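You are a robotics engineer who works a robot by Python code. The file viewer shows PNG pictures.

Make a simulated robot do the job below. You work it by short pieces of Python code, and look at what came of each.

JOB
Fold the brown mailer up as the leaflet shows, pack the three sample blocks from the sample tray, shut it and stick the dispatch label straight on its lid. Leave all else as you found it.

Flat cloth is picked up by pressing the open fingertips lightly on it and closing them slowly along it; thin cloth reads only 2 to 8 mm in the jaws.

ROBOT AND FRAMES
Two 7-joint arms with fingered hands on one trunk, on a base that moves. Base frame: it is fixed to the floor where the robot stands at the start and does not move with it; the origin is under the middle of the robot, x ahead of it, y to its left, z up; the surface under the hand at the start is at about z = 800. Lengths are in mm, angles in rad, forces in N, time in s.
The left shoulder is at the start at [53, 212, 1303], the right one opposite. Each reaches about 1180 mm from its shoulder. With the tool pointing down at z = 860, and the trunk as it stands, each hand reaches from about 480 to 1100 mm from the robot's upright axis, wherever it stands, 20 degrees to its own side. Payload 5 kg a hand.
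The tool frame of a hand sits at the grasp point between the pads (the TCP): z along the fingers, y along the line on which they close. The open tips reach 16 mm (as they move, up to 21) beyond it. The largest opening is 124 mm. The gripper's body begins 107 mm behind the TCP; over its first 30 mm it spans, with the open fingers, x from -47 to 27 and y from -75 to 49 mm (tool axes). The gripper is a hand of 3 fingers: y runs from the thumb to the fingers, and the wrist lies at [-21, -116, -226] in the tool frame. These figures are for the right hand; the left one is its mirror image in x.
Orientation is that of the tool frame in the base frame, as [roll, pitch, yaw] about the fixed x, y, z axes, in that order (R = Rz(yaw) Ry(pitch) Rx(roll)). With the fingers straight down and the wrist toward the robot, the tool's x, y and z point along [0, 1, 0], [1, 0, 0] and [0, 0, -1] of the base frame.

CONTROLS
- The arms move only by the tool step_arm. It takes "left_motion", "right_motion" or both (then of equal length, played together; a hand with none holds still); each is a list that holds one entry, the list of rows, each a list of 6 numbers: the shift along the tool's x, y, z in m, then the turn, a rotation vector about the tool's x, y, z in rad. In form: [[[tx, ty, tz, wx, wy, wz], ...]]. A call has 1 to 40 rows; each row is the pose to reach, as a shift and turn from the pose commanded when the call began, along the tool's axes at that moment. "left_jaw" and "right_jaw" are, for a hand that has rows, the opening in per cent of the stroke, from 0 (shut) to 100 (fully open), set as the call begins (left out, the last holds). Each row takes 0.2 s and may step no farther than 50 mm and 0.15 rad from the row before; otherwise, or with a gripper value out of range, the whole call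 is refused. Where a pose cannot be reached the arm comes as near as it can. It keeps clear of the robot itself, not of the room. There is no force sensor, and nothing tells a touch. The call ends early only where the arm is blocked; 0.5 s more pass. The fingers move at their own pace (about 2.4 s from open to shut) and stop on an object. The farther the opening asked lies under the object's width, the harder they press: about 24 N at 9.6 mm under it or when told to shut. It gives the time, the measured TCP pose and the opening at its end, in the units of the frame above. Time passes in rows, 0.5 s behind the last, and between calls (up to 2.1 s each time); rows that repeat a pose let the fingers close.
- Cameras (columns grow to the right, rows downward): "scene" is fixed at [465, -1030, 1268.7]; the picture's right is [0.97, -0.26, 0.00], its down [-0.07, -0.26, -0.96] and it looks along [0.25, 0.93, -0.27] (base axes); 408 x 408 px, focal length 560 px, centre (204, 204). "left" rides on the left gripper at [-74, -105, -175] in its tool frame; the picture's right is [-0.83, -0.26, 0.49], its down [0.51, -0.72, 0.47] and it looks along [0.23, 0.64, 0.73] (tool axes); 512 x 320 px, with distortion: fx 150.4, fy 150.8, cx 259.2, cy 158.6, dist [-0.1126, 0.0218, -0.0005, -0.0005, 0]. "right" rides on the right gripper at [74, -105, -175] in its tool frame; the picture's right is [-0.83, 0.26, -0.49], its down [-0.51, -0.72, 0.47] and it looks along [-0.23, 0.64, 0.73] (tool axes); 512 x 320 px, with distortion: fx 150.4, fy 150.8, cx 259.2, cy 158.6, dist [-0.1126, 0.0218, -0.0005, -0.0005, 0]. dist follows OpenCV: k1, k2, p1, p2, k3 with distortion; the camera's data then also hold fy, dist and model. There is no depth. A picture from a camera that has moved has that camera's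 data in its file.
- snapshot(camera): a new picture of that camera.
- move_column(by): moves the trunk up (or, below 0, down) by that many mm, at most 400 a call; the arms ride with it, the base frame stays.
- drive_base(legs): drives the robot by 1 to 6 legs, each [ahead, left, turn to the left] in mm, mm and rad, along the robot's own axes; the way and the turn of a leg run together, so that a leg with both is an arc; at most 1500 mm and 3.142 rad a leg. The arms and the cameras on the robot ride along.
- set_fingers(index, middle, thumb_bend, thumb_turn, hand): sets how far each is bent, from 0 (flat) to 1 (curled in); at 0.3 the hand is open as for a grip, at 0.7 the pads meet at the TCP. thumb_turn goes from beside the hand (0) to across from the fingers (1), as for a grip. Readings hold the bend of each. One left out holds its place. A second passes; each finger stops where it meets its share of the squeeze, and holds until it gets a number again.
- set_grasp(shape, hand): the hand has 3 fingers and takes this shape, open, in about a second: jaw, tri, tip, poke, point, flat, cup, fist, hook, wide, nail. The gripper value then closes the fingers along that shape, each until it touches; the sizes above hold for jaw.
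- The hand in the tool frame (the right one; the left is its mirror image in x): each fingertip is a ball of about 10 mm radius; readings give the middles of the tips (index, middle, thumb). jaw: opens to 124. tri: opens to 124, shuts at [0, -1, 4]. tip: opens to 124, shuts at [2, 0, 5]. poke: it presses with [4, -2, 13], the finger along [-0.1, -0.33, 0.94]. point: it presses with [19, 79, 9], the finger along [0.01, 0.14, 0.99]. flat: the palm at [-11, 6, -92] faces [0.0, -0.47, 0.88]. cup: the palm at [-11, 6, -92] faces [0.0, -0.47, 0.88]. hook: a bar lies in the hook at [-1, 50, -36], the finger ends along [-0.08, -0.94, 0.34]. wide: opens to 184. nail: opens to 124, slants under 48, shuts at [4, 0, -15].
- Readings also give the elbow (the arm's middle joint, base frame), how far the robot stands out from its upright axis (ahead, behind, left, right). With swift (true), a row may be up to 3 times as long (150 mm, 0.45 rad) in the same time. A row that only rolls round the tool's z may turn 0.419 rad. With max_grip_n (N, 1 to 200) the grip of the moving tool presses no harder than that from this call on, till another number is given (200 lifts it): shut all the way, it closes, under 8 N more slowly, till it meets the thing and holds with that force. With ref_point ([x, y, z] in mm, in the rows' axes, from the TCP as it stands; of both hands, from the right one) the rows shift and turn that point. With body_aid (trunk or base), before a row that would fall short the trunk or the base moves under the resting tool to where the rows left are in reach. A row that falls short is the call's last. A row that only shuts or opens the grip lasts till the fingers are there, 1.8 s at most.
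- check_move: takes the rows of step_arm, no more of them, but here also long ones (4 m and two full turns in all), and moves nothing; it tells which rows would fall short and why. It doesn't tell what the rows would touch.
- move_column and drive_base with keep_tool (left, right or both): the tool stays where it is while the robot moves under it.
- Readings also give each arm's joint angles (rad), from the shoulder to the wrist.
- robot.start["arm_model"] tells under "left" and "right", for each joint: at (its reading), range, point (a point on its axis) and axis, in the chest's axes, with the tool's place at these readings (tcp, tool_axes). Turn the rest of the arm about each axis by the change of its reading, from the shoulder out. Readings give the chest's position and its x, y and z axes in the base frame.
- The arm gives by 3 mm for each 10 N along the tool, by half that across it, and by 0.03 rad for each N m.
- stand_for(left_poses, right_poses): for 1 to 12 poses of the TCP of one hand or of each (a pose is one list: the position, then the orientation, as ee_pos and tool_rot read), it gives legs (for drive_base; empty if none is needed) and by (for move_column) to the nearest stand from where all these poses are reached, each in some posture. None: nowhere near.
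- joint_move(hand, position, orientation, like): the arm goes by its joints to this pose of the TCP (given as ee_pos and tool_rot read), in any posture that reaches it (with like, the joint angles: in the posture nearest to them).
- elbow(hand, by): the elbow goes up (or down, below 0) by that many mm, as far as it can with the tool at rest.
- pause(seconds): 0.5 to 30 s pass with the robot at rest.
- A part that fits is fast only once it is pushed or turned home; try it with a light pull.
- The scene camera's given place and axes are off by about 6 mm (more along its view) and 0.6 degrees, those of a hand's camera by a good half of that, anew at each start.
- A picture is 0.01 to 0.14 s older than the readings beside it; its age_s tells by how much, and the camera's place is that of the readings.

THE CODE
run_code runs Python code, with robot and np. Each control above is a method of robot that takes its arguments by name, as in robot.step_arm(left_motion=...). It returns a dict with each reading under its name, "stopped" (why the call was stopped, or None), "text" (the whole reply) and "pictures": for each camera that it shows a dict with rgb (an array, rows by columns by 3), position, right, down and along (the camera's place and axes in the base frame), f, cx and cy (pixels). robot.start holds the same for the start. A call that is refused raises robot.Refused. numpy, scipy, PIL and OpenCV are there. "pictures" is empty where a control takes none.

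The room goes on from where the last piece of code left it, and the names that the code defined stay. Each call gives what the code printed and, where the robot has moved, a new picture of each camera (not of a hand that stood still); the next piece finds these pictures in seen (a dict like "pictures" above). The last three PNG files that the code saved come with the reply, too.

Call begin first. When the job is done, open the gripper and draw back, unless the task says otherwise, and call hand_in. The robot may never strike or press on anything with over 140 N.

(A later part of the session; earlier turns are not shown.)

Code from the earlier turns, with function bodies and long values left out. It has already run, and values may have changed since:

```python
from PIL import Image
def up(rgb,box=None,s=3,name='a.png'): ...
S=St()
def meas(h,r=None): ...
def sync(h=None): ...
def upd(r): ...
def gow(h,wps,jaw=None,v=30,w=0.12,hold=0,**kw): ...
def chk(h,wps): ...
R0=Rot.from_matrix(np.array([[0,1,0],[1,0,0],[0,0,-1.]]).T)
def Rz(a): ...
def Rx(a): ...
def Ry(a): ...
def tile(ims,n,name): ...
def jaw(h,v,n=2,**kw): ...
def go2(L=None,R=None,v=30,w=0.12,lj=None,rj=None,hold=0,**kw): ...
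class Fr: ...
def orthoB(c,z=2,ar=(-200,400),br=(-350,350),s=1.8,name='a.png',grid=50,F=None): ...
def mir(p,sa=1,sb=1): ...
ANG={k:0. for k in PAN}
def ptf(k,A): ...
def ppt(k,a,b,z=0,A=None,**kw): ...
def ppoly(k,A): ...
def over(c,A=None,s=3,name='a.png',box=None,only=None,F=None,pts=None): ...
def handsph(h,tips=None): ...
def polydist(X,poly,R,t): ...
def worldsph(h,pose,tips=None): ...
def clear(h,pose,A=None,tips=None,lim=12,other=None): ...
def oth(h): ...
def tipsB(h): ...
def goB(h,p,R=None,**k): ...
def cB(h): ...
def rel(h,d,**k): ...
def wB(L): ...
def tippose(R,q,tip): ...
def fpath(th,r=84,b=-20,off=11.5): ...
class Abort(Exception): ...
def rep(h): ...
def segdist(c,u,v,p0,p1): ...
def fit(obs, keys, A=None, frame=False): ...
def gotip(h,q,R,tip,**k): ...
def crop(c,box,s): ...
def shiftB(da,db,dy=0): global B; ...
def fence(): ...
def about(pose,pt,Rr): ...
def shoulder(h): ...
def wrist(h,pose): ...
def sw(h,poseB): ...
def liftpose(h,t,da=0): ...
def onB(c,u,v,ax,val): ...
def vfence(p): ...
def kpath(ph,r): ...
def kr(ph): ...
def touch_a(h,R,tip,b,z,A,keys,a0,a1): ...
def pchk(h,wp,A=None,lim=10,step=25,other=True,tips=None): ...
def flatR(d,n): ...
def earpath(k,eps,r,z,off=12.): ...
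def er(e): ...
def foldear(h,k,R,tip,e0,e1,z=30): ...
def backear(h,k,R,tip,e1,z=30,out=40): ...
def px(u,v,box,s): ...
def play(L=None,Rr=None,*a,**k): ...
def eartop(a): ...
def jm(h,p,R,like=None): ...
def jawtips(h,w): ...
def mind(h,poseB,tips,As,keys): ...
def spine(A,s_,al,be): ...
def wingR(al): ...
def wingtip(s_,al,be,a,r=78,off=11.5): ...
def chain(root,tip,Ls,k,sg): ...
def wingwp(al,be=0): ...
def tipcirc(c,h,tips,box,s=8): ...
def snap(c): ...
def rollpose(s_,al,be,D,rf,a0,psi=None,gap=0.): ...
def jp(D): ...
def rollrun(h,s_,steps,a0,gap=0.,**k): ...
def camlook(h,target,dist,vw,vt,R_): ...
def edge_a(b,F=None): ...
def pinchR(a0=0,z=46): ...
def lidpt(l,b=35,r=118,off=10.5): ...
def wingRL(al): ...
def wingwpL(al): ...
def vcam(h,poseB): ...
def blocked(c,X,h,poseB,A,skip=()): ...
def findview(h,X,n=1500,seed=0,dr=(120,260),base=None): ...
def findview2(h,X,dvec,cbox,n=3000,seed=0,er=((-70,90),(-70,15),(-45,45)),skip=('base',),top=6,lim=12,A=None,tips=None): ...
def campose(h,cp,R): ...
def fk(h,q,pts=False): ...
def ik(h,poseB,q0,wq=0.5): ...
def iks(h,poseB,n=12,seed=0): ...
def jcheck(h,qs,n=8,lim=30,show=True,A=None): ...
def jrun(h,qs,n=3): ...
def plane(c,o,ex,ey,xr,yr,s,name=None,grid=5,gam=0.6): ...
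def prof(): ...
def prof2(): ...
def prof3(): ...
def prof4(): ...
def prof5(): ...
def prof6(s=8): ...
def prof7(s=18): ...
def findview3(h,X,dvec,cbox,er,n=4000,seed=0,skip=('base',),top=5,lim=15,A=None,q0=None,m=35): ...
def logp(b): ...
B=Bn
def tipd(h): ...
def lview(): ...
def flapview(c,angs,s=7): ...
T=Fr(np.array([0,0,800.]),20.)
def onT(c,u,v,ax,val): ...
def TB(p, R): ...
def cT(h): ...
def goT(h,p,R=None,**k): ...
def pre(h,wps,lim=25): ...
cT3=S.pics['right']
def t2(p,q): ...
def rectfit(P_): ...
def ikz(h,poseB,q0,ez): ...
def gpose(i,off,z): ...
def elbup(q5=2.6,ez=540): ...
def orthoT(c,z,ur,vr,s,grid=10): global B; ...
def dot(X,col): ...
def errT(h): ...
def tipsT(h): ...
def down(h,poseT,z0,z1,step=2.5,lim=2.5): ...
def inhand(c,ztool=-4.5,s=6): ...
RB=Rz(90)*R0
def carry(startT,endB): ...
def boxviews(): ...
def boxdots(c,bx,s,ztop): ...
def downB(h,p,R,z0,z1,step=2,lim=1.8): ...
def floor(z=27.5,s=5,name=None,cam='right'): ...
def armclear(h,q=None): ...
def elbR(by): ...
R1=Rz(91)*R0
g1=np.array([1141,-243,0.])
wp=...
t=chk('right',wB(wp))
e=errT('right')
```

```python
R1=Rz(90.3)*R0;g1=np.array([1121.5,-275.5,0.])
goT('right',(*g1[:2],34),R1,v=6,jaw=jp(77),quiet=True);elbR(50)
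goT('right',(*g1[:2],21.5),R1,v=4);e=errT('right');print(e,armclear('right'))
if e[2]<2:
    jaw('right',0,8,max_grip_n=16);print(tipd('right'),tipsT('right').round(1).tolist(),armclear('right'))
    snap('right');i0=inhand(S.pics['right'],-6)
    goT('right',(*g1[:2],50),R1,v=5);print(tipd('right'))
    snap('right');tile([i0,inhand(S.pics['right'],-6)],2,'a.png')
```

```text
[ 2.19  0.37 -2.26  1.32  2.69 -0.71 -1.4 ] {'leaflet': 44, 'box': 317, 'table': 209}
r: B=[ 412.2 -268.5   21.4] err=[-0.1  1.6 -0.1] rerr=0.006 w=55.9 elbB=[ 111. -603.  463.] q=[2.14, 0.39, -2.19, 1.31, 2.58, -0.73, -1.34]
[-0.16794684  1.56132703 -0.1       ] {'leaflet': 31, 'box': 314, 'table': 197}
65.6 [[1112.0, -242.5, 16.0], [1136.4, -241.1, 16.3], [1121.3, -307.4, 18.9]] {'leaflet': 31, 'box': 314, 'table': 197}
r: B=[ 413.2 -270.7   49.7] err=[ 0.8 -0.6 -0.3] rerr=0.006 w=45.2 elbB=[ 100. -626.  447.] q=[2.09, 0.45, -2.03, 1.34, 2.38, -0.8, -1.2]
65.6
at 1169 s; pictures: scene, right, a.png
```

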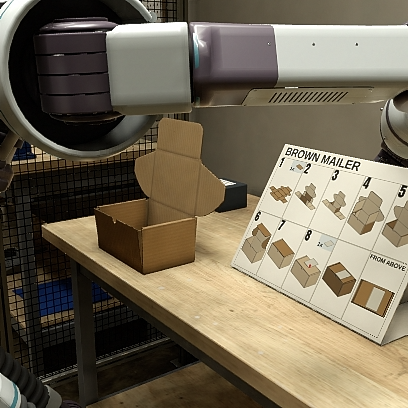

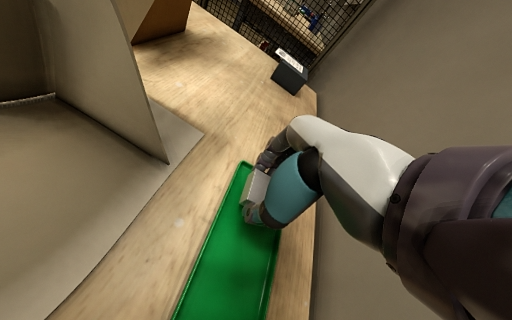

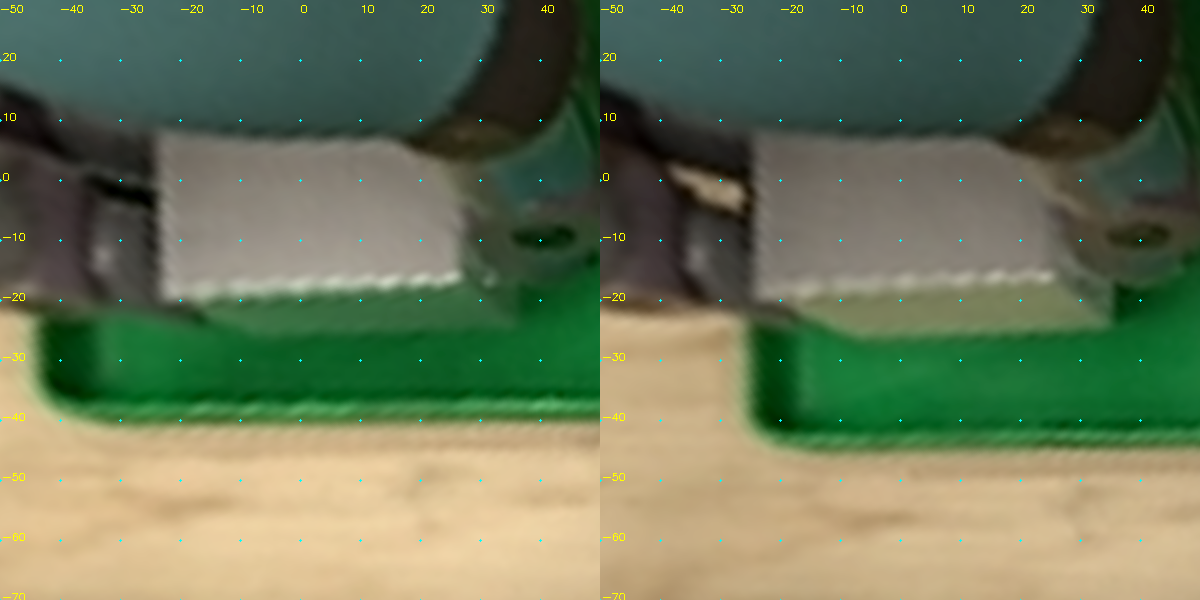

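```python
goT('right',(*g1[:2],110),R1,v=10,quiet=True);upd(robot.pause(seconds=2));snap('right');i0=inhand(S.pics['right'],-6);tile([i0],1,'b.png');print(tipd('right'))
```

```text
65.6
at 1173 s; pictures: scene, right, b.png
```

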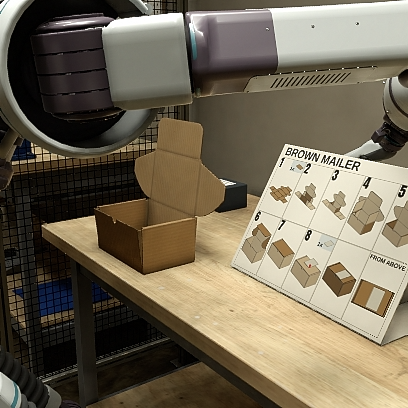

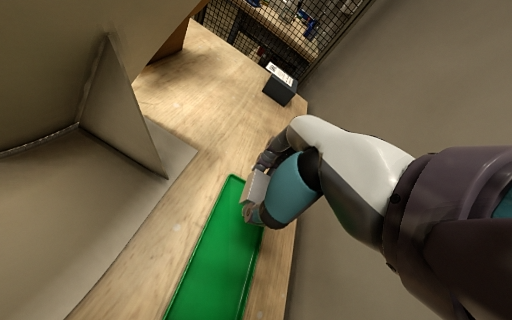

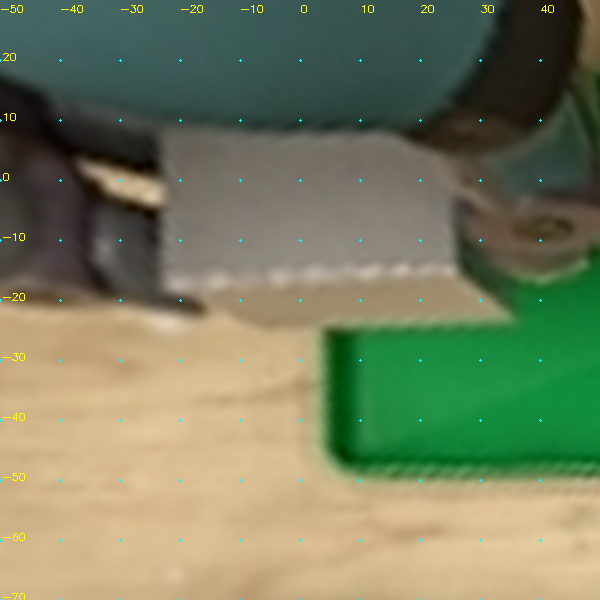

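```python
RC=Rz(88)*R0
wp=carry((g1,R1),(-20,0,175))[:-1]+[(np.array([-20,0,175.]),RC)]
wp[1]=TB((1100,-290,335),R1)
t=chk('right',wB(wp+[([-41,0,140],RC),([-41,0,58],RC)]));print(t)
if 'every row' in t:
    gow('right',wB(wp),v=18);print(tipd('right'));elbR(-150)
    gow('right',wB([([-40,0,140],RC),([-40,0,58],RC)]),v=10);print(armclear('right'),tipsB('right').round(1).tolist())
    snap('right');i0=inhand(S.pics['right'],-6);tile([i0],1,'b.png');tile([floor(27.5)],1,'a.png');snap('left');up(S.pics['left']['rgb'],(300,80,410,210),7,'c.png')
```

```text
every row is in reach
right fingertips at the last pose, as now bent (base frame): [[607.0, 233.0, 854.0], [629.0, 243.0, 854.0], [638.0, 175.0, 856.0]]
r: B=[-19.    2.4 175.9] err=[1.  2.4 0.9] rerr=0.001 w=43.2 elbB=[ 123. -488.  600.] q=[2.4, 0.16, -1.95, 2.35, 1.11, -0.56, 0.81]
66.4
[ 2.04  0.24 -1.7   2.35  1.16 -0.91  0.57] {'leaflet': 110, 'box': 103, 'table': 338}
r: B=[-39.7   1.5  58.9] err=[0.3 1.5 0.9] rerr=0.003 w=43.7 elbB=[ 129. -525.  344.] q=[1.84, 0.23, -1.86, 2.32, 0.86, -0.9, 0.6]
{'leaflet': 38, 'box': 56, 'table': 224} [[-46.2, 32.7, 54.1], [-23.3, 34.2, 53.4], [-42.1, -32.7, 54.5]]
at 1190 s; pictures: scene, right, b.png, a.png, c.png
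```

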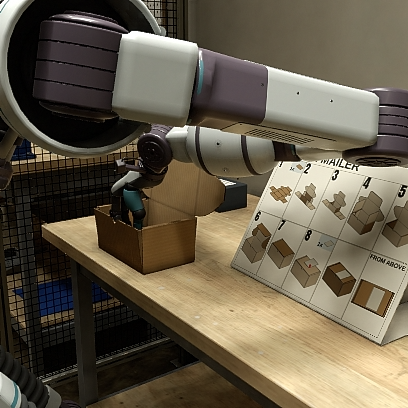

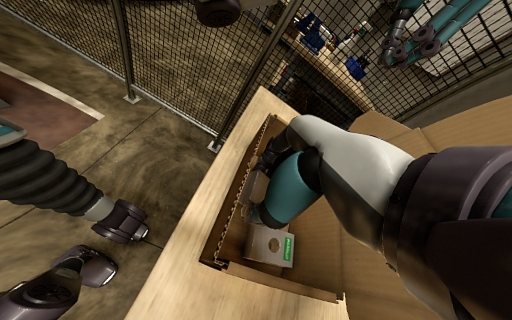

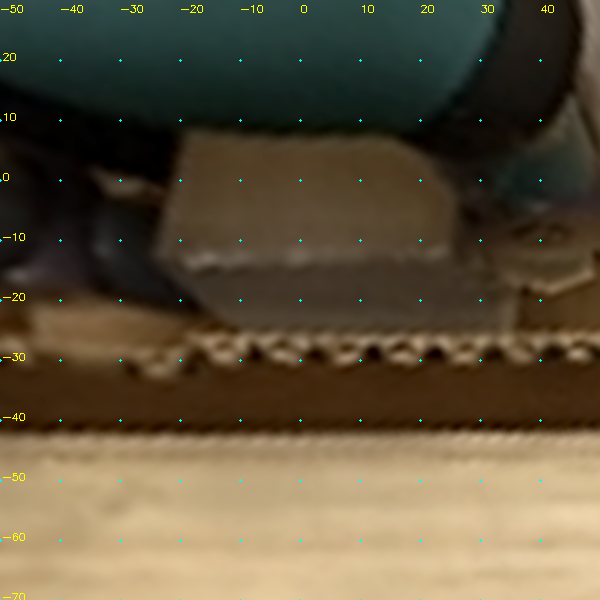

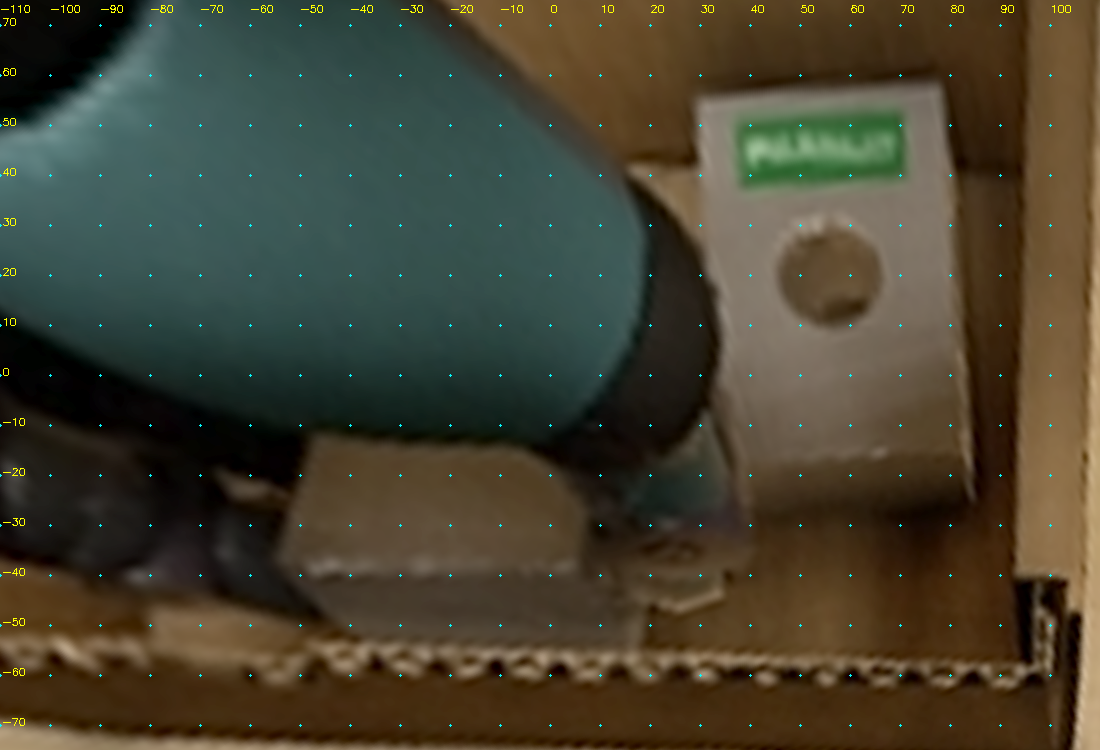

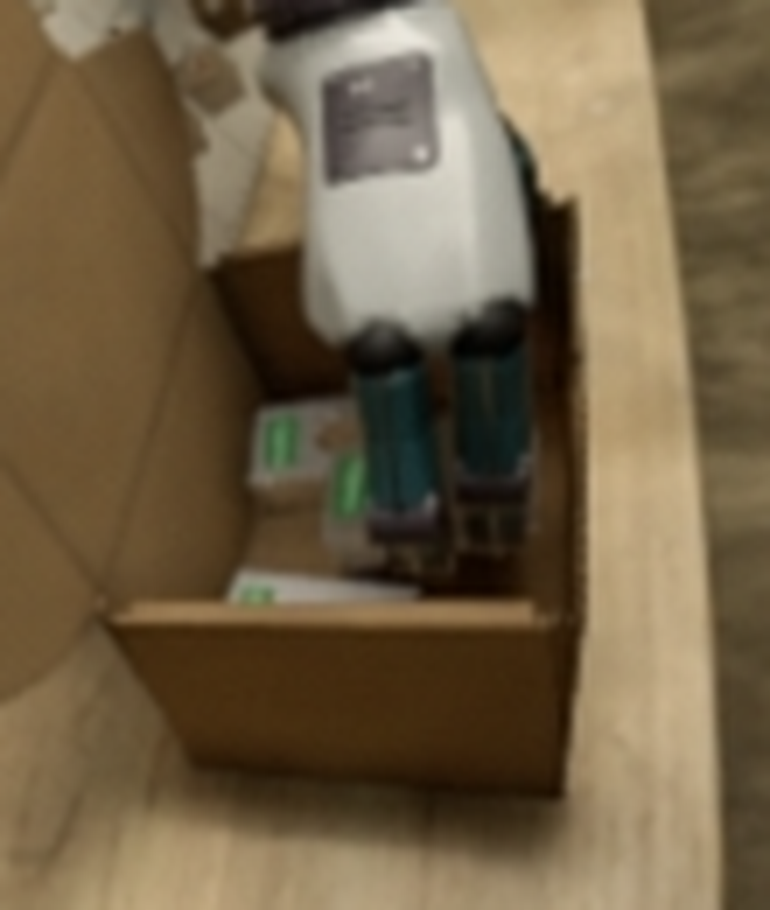

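```python
for a_,z in [(-40,50),(-41,44),(-43,39),(-45,34),(-45.5,30),(-45.5,26),(-45.5,23),(-45.5,21)]:
    goB('right',(a_,-0.5,z),RC,v=2,quiet=True);e=B.R.inv().apply(meas('right')[0]-S.cmd['right'][0]);print(z,e.round(1),tipd('right'))
    if e[2]>3: break
print(armclear('right'))
snap('right');tile([inhand(S.pics['right'],-6)],1,'b.png');snap('left');up(S.pics['left']['rgb'],(300,80,410,210),7,'c.png')
```

```text
50 [0.5 0.5 1.2] 66.3
44 [0.4 1.1 1.8] 66.3
39 [0.6 1.  3.2] 66.3
{'leaflet': 33, 'box': 45, 'table': 207}
at 1193 s; pictures: scene, right, b.png, c.png
```

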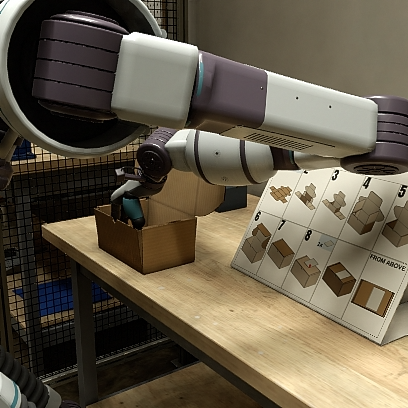

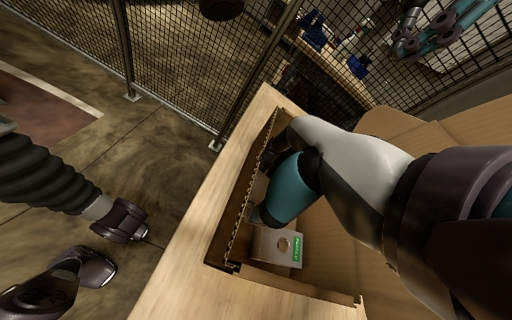

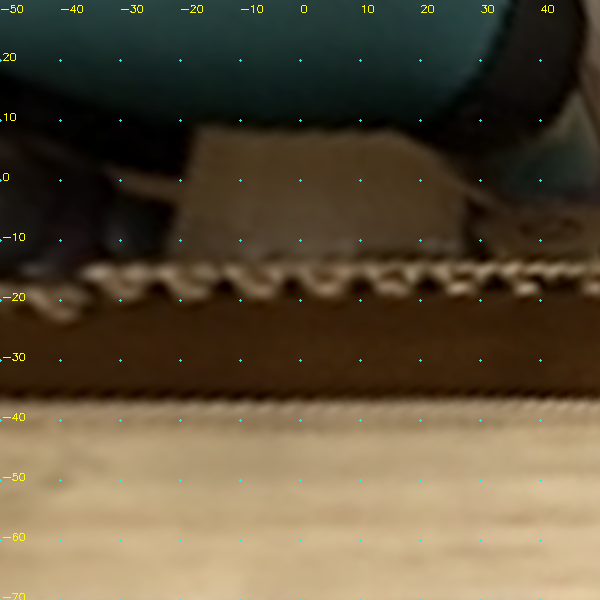

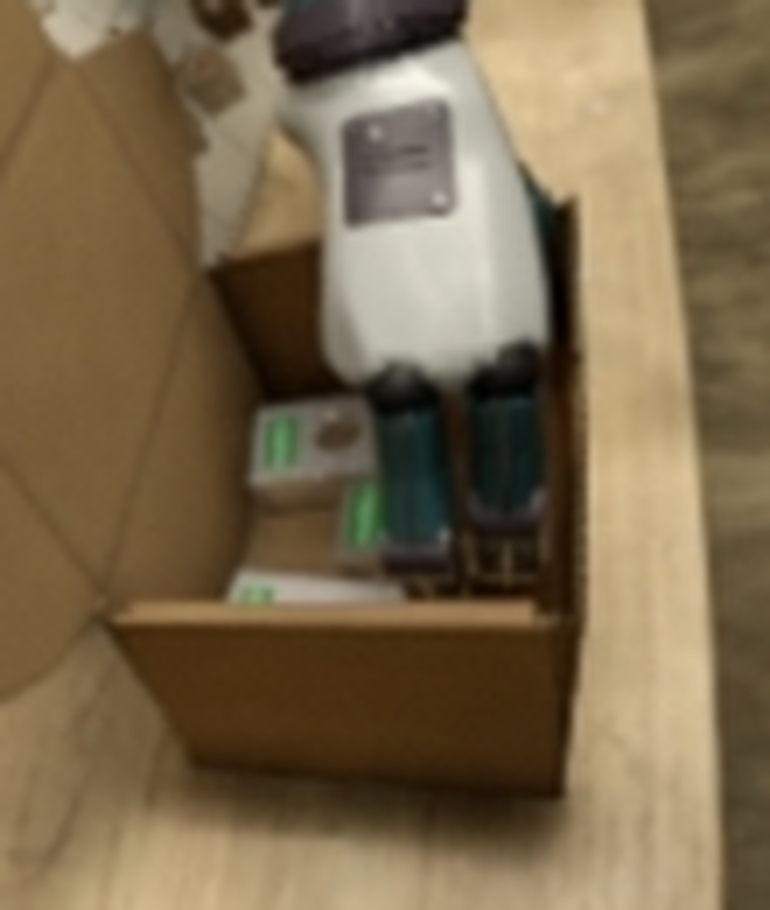

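```python
goB('right',(-44,-1,42),RC,v=2,quiet=True)
goB('right',(-47.5,-1.5,41),RC,v=2,quiet=True,jaw=0,max_grip_n=8)
for z in [38,35,32,29,26,23.5,21.5]:
    goB('right',(-47.5,-1.5,z),RC,v=1.5,quiet=True);e=B.R.inv().apply(meas('right')[0]-S.cmd['right'][0]);print(z,e.round(1),tipd('right'),tipsB('right').round().tolist())
    if e[2]>3.5: break
snap('right');tile([inhand(S.pics['right'],-6)],1,'b.png');snap('left');up(S.pics['left']['rgb'],(300,80,410,210),7,'c.png')
```

```text
38 [-0.   0.8  2.6] 67.2 [[-54.0, 30.0, 36.0], [-30.0, 31.0, 37.0], [-48.0, -36.0, 37.0]]
35 [-0.4  0.4  2.7] 67.2 [[-54.0, 30.0, 33.0], [-30.0, 31.0, 34.0], [-49.0, -37.0, 34.0]]
32 [0.2 0.1 2.5] 67.2 [[-54.0, 30.0, 30.0], [-30.0, 30.0, 31.0], [-48.0, -37.0, 31.0]]
29 [-0.1  0.8  2.7] 67.2 [[-54.0, 31.0, 27.0], [-30.0, 31.0, 28.0], [-48.0, -36.0, 28.0]]
26 [-0.1  0.6  0.9] 66.8 [[-54.0, 30.0, 22.0], [-32.0, 30.0, 22.0], [-48.0, -37.0, 23.0]]
23.5 [-0.9  0.3  1.8] 65.2 [[-55.0, 30.0, 20.0], [-32.0, 30.0, 21.0], [-50.0, -35.0, 21.0]]
21.5 [0.1 1.6 2. ] 65.2 [[-54.0, 31.0, 19.0], [-31.0, 31.0, 19.0], [-49.0, -34.0, 21.0]]
at 1200 s; pictures: scene, right, b.png, c.png
```

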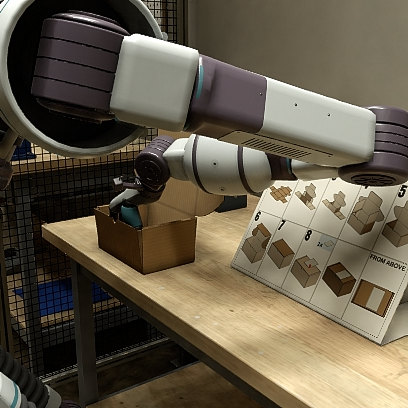

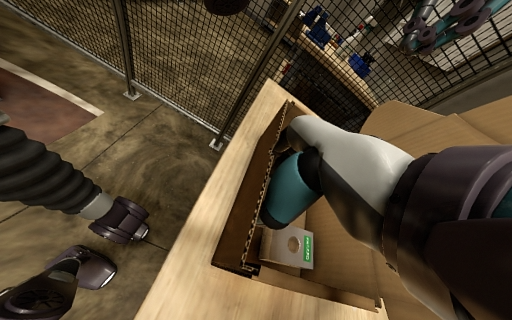

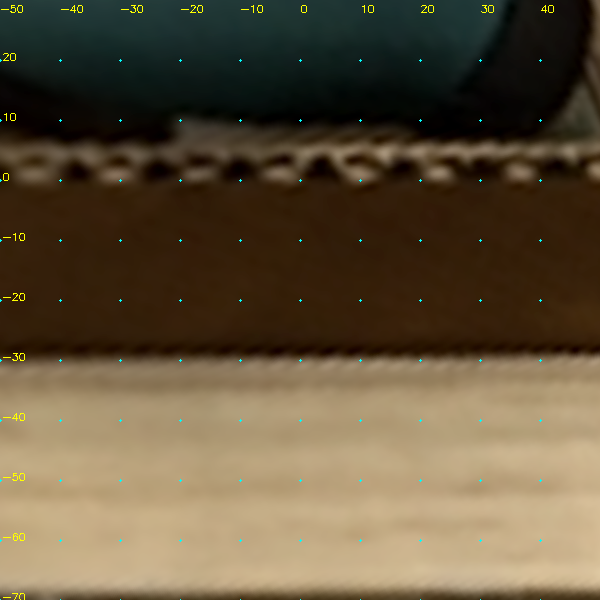

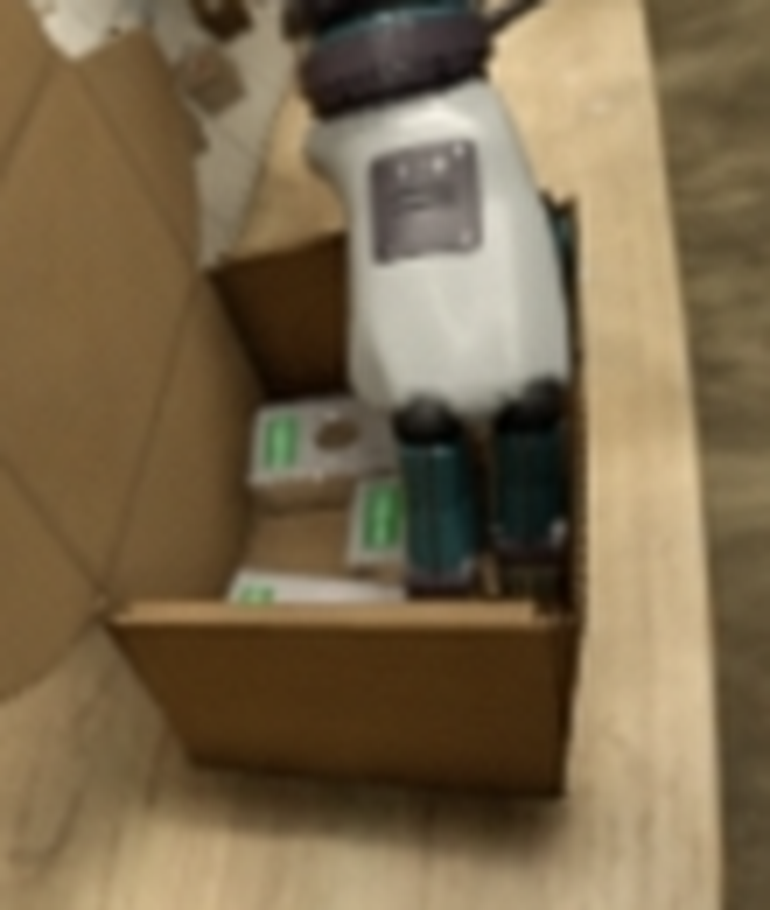

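```python
print(armclear('right'))
jaw('right',jp(75),4)
gow('right',wB([([-46,-1.5,60],RC),([-35,0,150],RB)]),v=10,quiet=True)
goB('right',(28,90,150),RB,v=15,jaw=0,hold=3);print(armclear('right'))
tile([floor(27.5)],1,'a.png')
```

```text
{'leaflet': 29, 'box': 37, 'table': 189}
r: B=[ 27.9  91.2 151.7] err=[-0.1  1.2  1.7] rerr=0.006 w=0.0 elbB=[ 158. -452.  429.] q=[2.02, 0.07, -1.71, 2.09, 1.23, -0.86, 0.44]
{'leaflet': 94, 'box': 27, 'table': 319}
at 1208 s; pictures: scene, right, a.png
```

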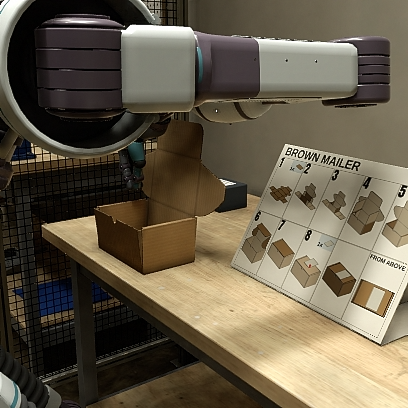

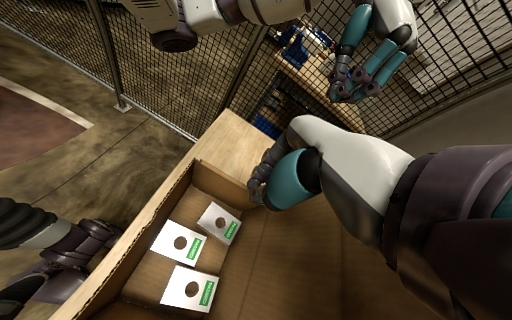

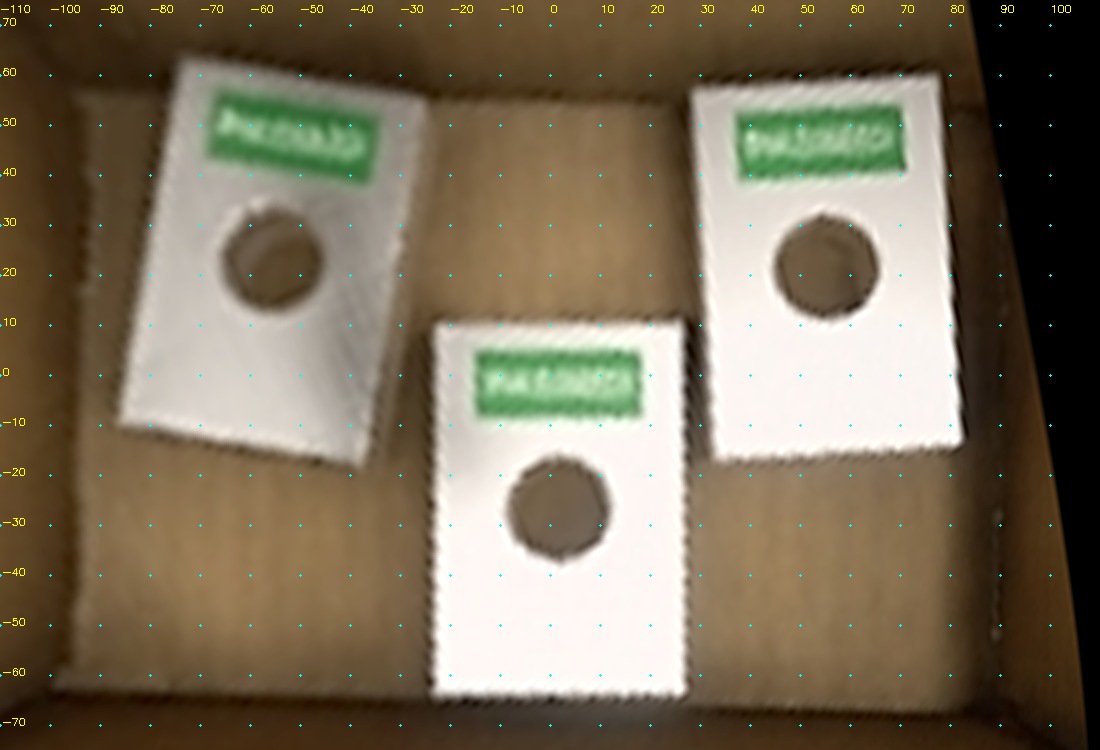

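```python
goB('right',(-20,0,150),RB,v=20,quiet=True)
upd(robot.set_grasp(shape='poke',hand='right'));upd(robot.pause(seconds=1.5));tk=np.array(S.last['right_fingertips'][0]);print(S.last['right_fingertips'])
RK=Rx(8)*RB
w_=tippose(RK,(-26.5,-2.5,33),tk);print(clear('right',B.pose(*w_),lim=15));q,e=ik('right',w_,np.array(S.last['right_joint angles']));print(armclear('right',q))
gotip('right',(-26.5,-2.5,48),RK,tk,v=12);elbR(40);print(tipsB('right')[0].round(1))
for z in [40,37,34,31,28]:
    gotip('right',(-26.5,-2.5,z),RK,tk,v=3,quiet=True);e=B.R.inv().apply(meas('right')[0]-S.cmd['right'][0]);print(z,e.round(1),tipsB('right')[0].round(1))
    if e[2]>1.8: break
print(armclear('right'));tile([floor(27.5)],1,'a.png')
```

```text
[[4.6, 1.2, 4.4], [-13.3, -4.8, -57.4], [8.9, -3.9, -49.9]]
{'pr': (15, 'thumb'), 'ir': (12, 'thumb')}
{'leaflet': 38, 'box': 39, 'table': 182}
r: B=[-21.4  -4.2  54.4] err=[0.5 0.1 2.2] rerr=0.003 w=0.0 elbB=[ 103. -575.  321.] q=[1.78, 0.34, -1.85, 2.31, 0.81, -0.74, 0.48]
[ 1.87  0.31 -1.93  2.31  0.76 -0.67  0.59] {'leaflet': 52, 'box': 53, 'table': 210}
[-26.2  -2.3  50.4]
40 [-0.2  1.1 -1.2] [-26.7  -1.4  38.8]
37 [ 0.6  1.2 -0.1] [-25.9  -1.3  36.9]
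34 [-0.7  0.4 -1.2] [-27.2  -2.1  32.8]
31 [-1.3 -0.  -1.6] [-27.8  -2.5  29.4]
28 [ 0.6  0.4 -0.1] [-25.9  -2.1  27.9]
{'leaflet': 45, 'box': 39, 'table': 189}
at 1220 s; pictures: scene, right, a.png
```

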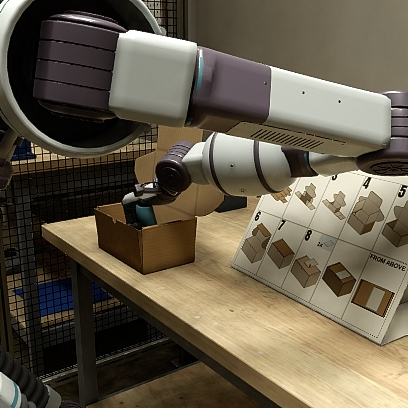

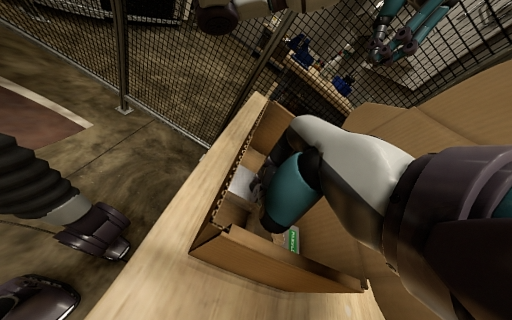

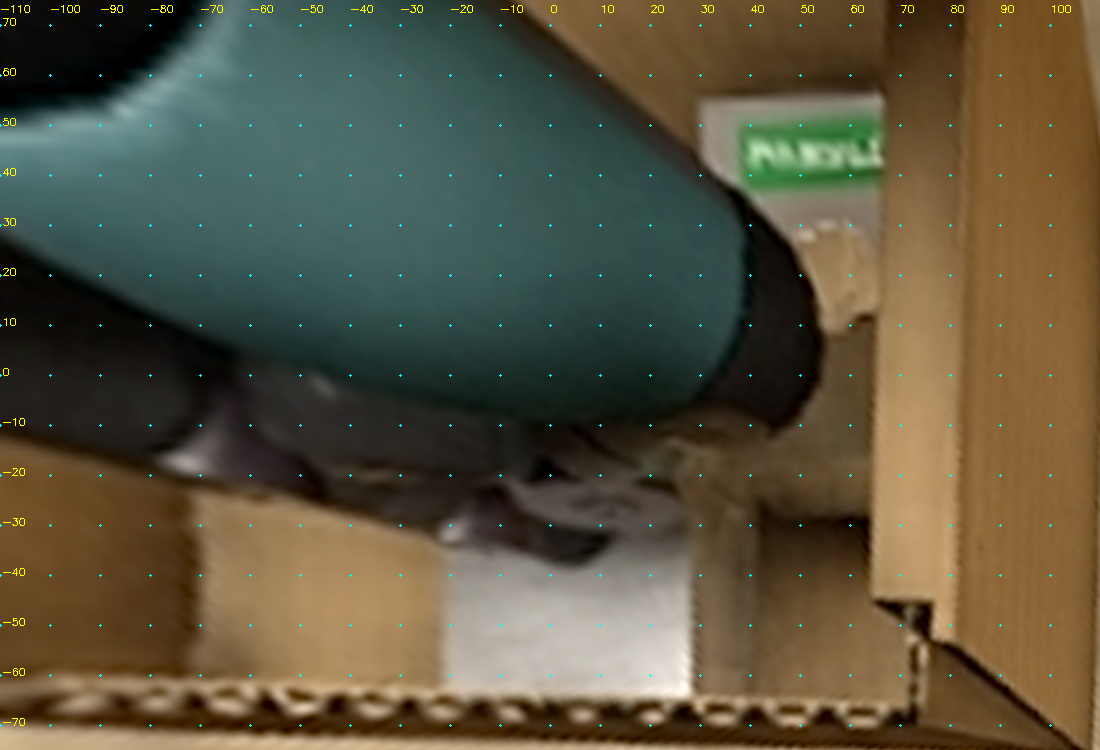

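```python
RK2=Ry(-6)*RK
gotip('right',(9.5,-1.5,28),RK2,tk,v=3);print(armclear('right'),tipsB('right')[0].round(1))
gotip('right',(8,-1.5,60),RK2,tk,v=5,quiet=True)
gow('right',wB([([0,0,150],RB),([28,90,150],RB)]),v=15)
tile([floor(27.5)],1,'a.png')
```

```text
r: B=[13.7 -2.7 31.9] err=[ 0.   0.6 -0.7] rerr=0.004 w=0.0 elbB=[ 117. -566.  346.] q=[1.85, 0.32, -1.94, 2.26, 0.67, -0.67, 0.55]
{'leaflet': 47, 'box': 33, 'table': 191} [ 9.5 -0.9 27.3]
r: B=[ 27.5  90.3 149.4] err=[-0.5  0.3 -0.6] rerr=0.003 w=0.0 elbB=[ 159. -441.  488.] q=[2.13, 0.04, -1.81, 2.09, 1.24, -0.72, 0.5]
at 1227 s; pictures: scene, right, a.png
```

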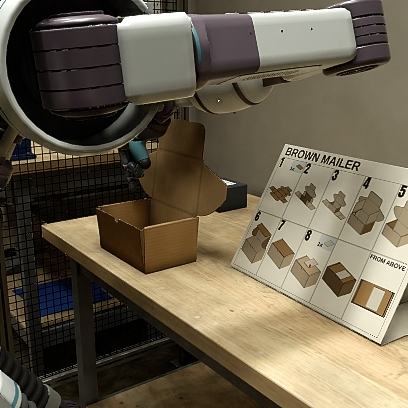

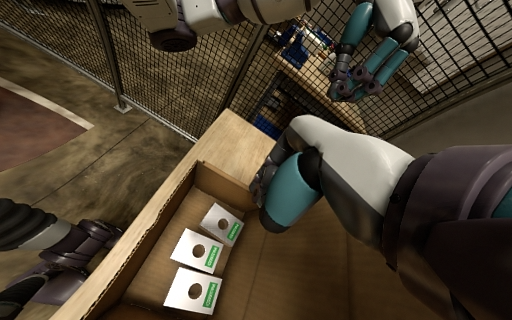

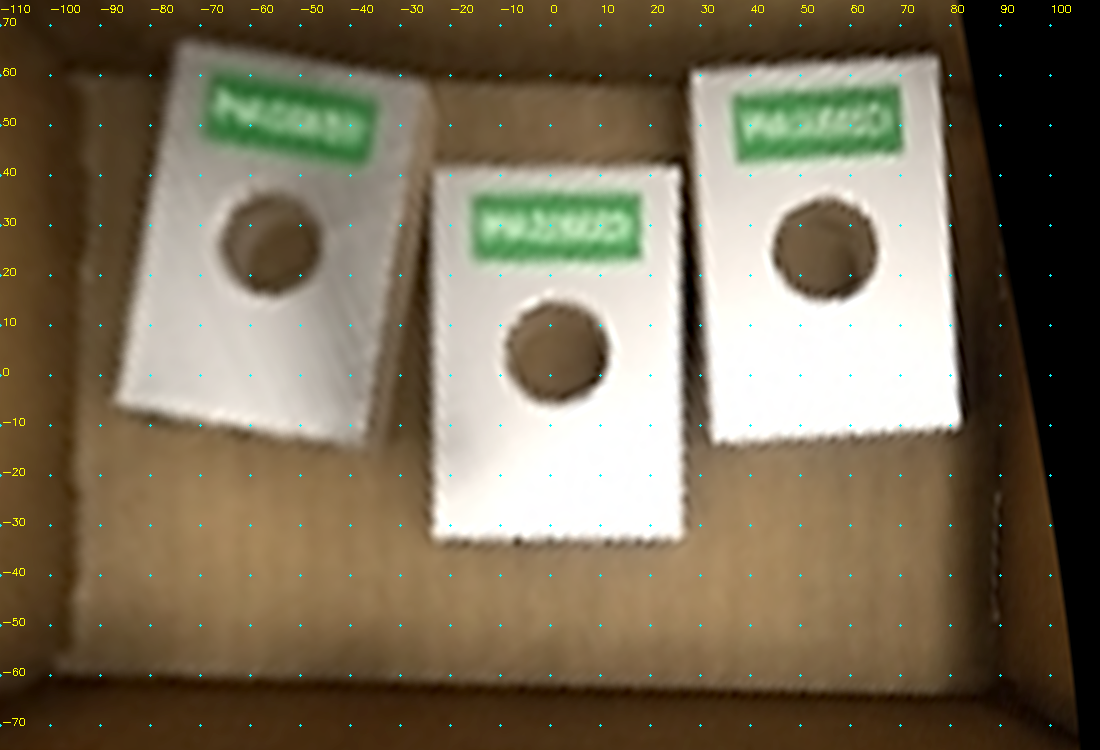

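```python
shiftB(1,5,-1.3)
goB('right',(0,-15,175),RB,v=20,quiet=True);elbR(130)
R1=Rz(90)*R0
wp=[TB((715,-60,340),Rz(90)*R0),TB((780,-170,365),Rz(88)*R0),TB((880,-290,350),Rz(85)*R0),TB((1100,-260,335),R1),TB((1160,-225,150),R1)]
t=chk('right',wB(wp));print(t)
if 'every row' in t:
    gow('right',wB(wp),v=25);elbup(2.6,600)
    snap('right');tile([orthoT(S.pics['right'],13.5,(1060,1230),(-490,-180),3.6),orthoT(cT3,13.5,(1060,1230),(-490,-180),3.6)],1,'a.png')
```

```text
[ 2.45  0.15 -2.04  2.32  1.11 -0.45  0.79] {'leaflet': 209, 'box': 90, 'table': 352}
every row is in reach
right fingertips at the last pose, as now bent (base frame): [[1163.0, 188.0, 947.0], [1181.0, 188.0, 1008.0], [1160.0, 181.0, 1001.0]]
r: B=[ 458.2 -212.6  150.1] err=[1.6 3.  0.1] rerr=0.003 w=0.0 elbB=[ 132. -595.  444.] q=[2.04, 0.38, -1.74, 1.22, 2.18, -1.01, -1.02]
r: B=[ 455.9 -214.   148.2] err=[0. 0. 0.] rerr=0.000 w=0.0 elbB=[ 133. -565.  524.] q=[2.24, 0.3, -2.12, 1.23, 2.59, -0.86, -1.22] {'leaflet': 128, 'box': 359, 'table': 326}
at 1240 s; pictures: scene, right, a.png
```

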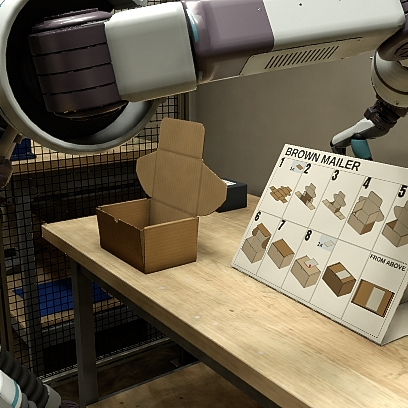

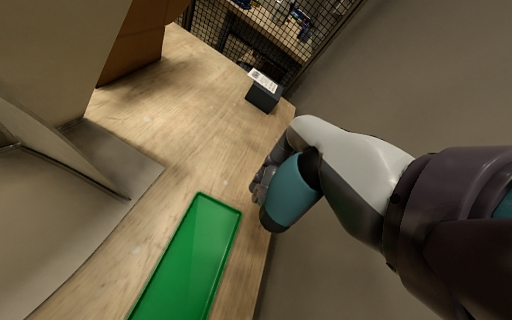

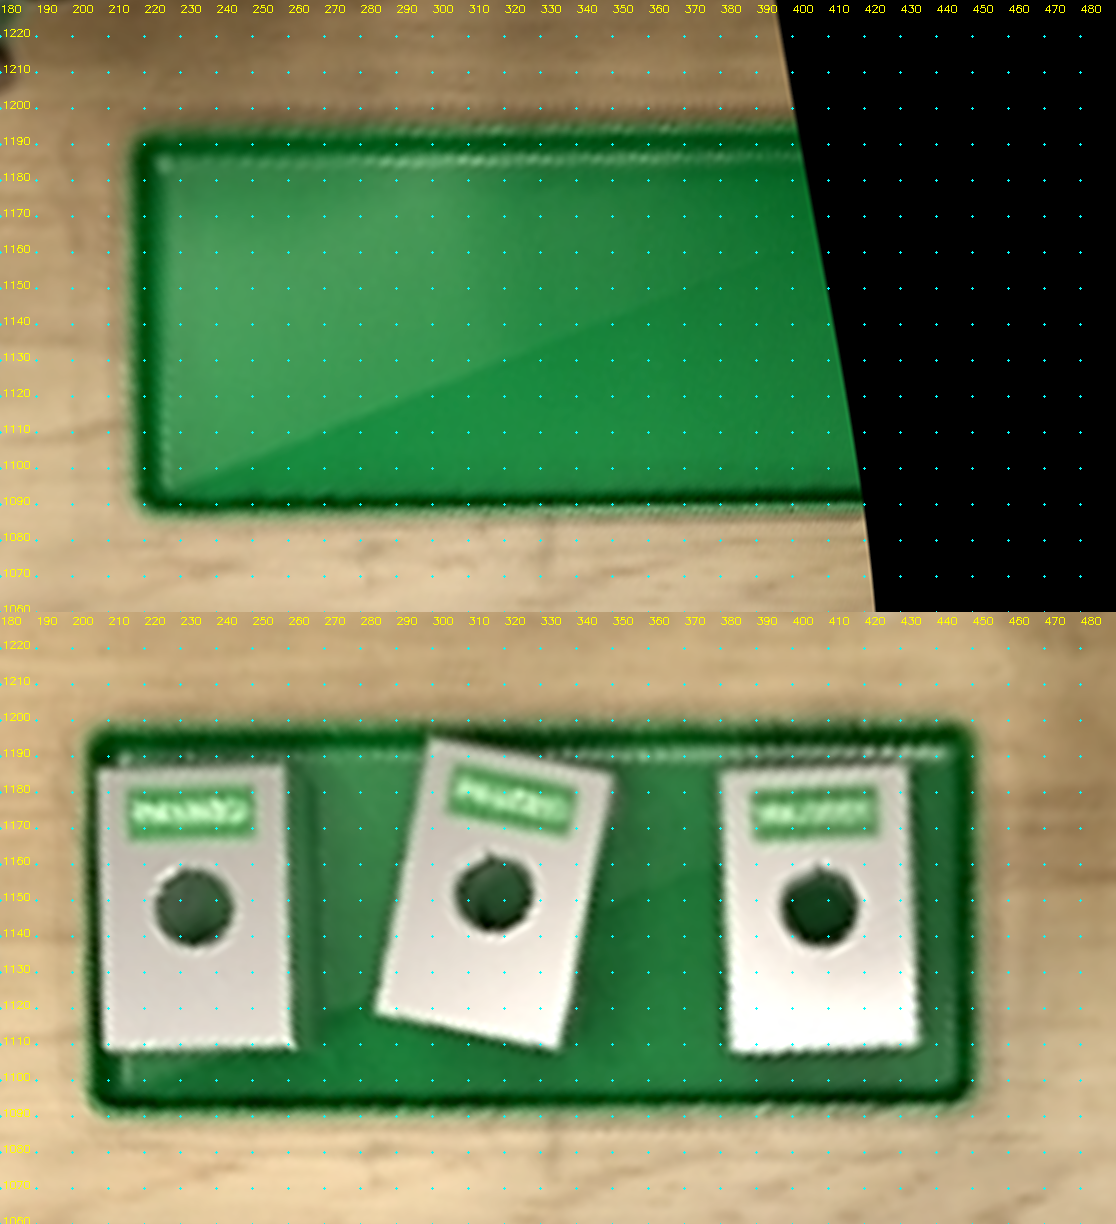

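```python
def goTt(h,q,R,tip,**k): return goT(h,np.array(q,float)-R.apply(tip),R,**k)
goTt('right',(1141,-243,45),R1,tk,v=15);elbR(45)
gow('right',wB([TB(np.array(q)-R1.apply(tk),R1) for q in [(1141,-243,17),(1141,-217,17),(1141,-232,19),(1141,-235,60)]]),v=4);print(armclear('right'))
goT('right',(1160,-225,150),R1,v=20,quiet=True)
snap('right');tile([orthoT(S.pics['right'],13.5,(1060,1230),(-490,-180),3.6)],1,'a.png')
```

```text
r: B=[ 444.  -233.8   51.1] err=[2.  0.8 1.7] rerr=0.007 w=0.0 elbB=[ 127. -595.  429.] q=[2.02, 0.37, -1.95, 1.22, 2.34, -0.85, -1.19]
[ 2.13  0.31 -2.19  1.21  2.64 -0.77 -1.34] {'leaflet': 64, 'box': 325, 'table': 229}
r: B=[ 443.4 -226.2   63.8] err=[ 1.3  0.4 -0.6] rerr=0.005 w=0.0 elbB=[ 131. -591.  443.] q=[2.05, 0.36, -1.98, 1.22, 2.38, -0.84, -1.19]
{'leaflet': 52, 'box': 323, 'table': 240}
at 1250 s; pictures: scene, a.png
```

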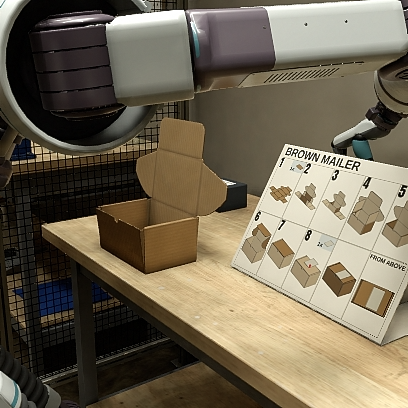

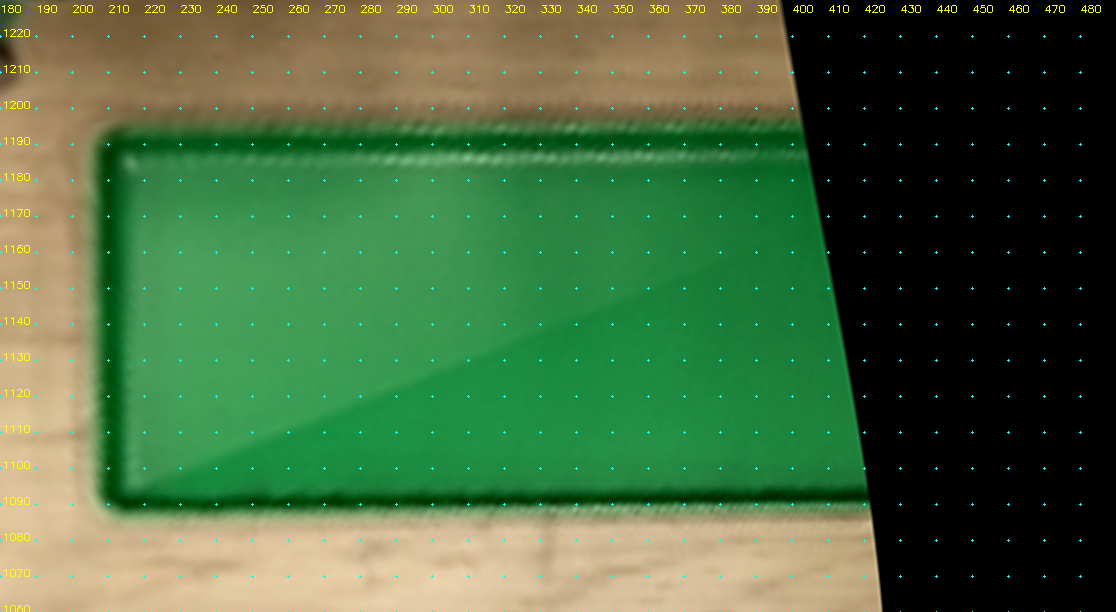

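```python
wp=[TB((1110,-280,335),R1),TB((930,-330,380),R1)]
print(chk('right',wB(wp)));gow('right',wB(wp),v=25);print(armclear('right'))
r=upd(robot.drive_base(legs=[[-255,0,0]]));sync();print(r['stopped'],S.last['robot x, y, heading'],fence(),T.i(shoulder('right')).round(),T.i(shoulder('left')).round())
print(rep('left'));print(rep('right'))
```

```text
every row is in reach
right fingertips at the last pose, as now bent (base frame): [[985.0, 8.0, 1176.0], [1003.0, 7.0, 1237.0], [982.0, 0.0, 1230.0]]
r: B=[ 226.6 -320.8  379.3] err=[ 1.2 -3.  -0.7] rerr=0.005 w=0.0 elbB=[ -47. -765.  618.] q=[2.58, 0.84, -1.92, 1.94, 2.37, -1.02, -0.78]
{'leaflet': 279, 'box': 433, 'table': 426}
None [146.6, -141.3, 0.253] 279 [ 139. -398.  448.] [180.  23. 448.]
l: B=[-191.   288.5  265.3] err=[0. 0. 0.] rerr=0.000 w=0.1 elbB=[-588.  403.  135.] q=[0.09, 0.74, 1.1, 2.26, 1.82, -1.7, -0.55]
r: B=[ -25.7 -294.8  379.9] err=[0. 0. 0.] rerr=0.000 w=0.0 elbB=[-303. -743.  617.] q=[2.58, 0.84, -1.92, 1.94, 2.37, -1.02, -0.78]
at 1257 s; pictures: scene, right, left
```

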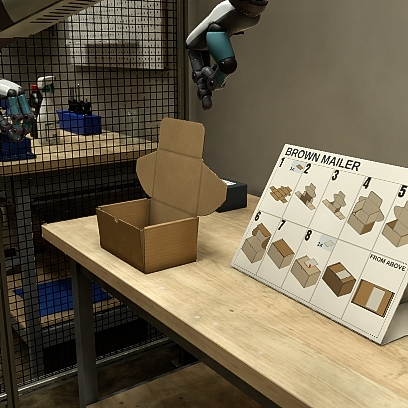

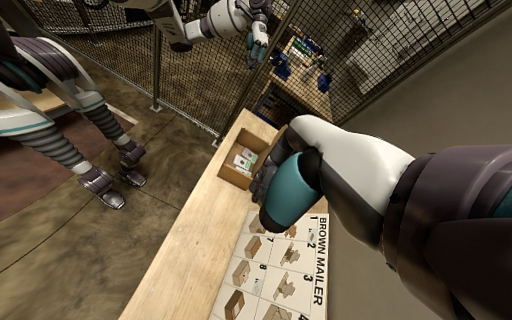

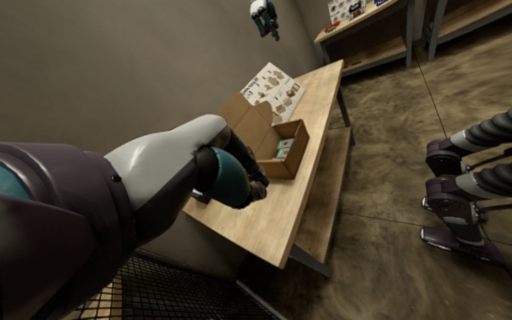

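```python
RjL=Rz(-85)*R0
wl=[([-20,60,200],RjL)];wr=[([30,-270,260],Rz(90)*R0)]
pre('left',wl);pre('right',wr)
go2(wB(wl),wB(wr),v=22);print(fence())
upd(robot.set_grasp(shape='point',hand='right'));elbR(-150);print(S.last['right_fingertips'])
for c in ['scene','left','right']: snap(c)
Image.fromarray(over(S.pics['scene'],ANG,6,None,box=(80,105,240,290),only=['sr','f','lid','dr','dl','t','k'])).save('a.png')
Image.fromarray(over(S.pics['right'],ANG,4,None,box=(170,90,400,300),only=['sr','f','lid','dr','dl','t','k'])).save('b.png')
Image.fromarray(over(S.pics['left'],ANG,4,None,box=(100,80,330,290),only=['sl','f','lid','dr','dl','t','k'])).save('c.png')
```

```text
[-0.64  1.84  0.98  2.08  2.08 -0.91 -0.84] 0.0 528 {'leaflet': 435, 'box': 145, 'table': 372}
   [ 2.4   0.73 -1.97  1.83  2.29 -0.89 -0.88] 0.0 619 {'leaflet': 248, 'box': 307, 'table': 436}
l: B=[-20.7  59.4 201.4] err=[-0.7 -0.6  1.4] rerr=0.005 w=0.1 elbB=[-321.  428.  237.] q=[0.96, 1.02, -0.28, 2.08, 1.67, -1.52, -0.63]
r: B=[  29.6 -270.3  259. ] err=[-0.4 -0.3 -1. ] rerr=0.003 w=0.0 elbB=[-242. -710.  571.] q=[2.39, 0.74, -1.96, 1.84, 2.28, -0.88, -0.87]
251
[ 1.95  0.77 -1.39  1.83  1.94 -1.18 -0.67] {'leaflet': 247, 'box': 306, 'table': 351}
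[[18.1, 73.0, 2.5], [-13.8, -10.0, -69.3], [22.4, 37.3, -32.1]]
at 1265 s; pictures: scene, right, left, a.png, b.png, c.png
```

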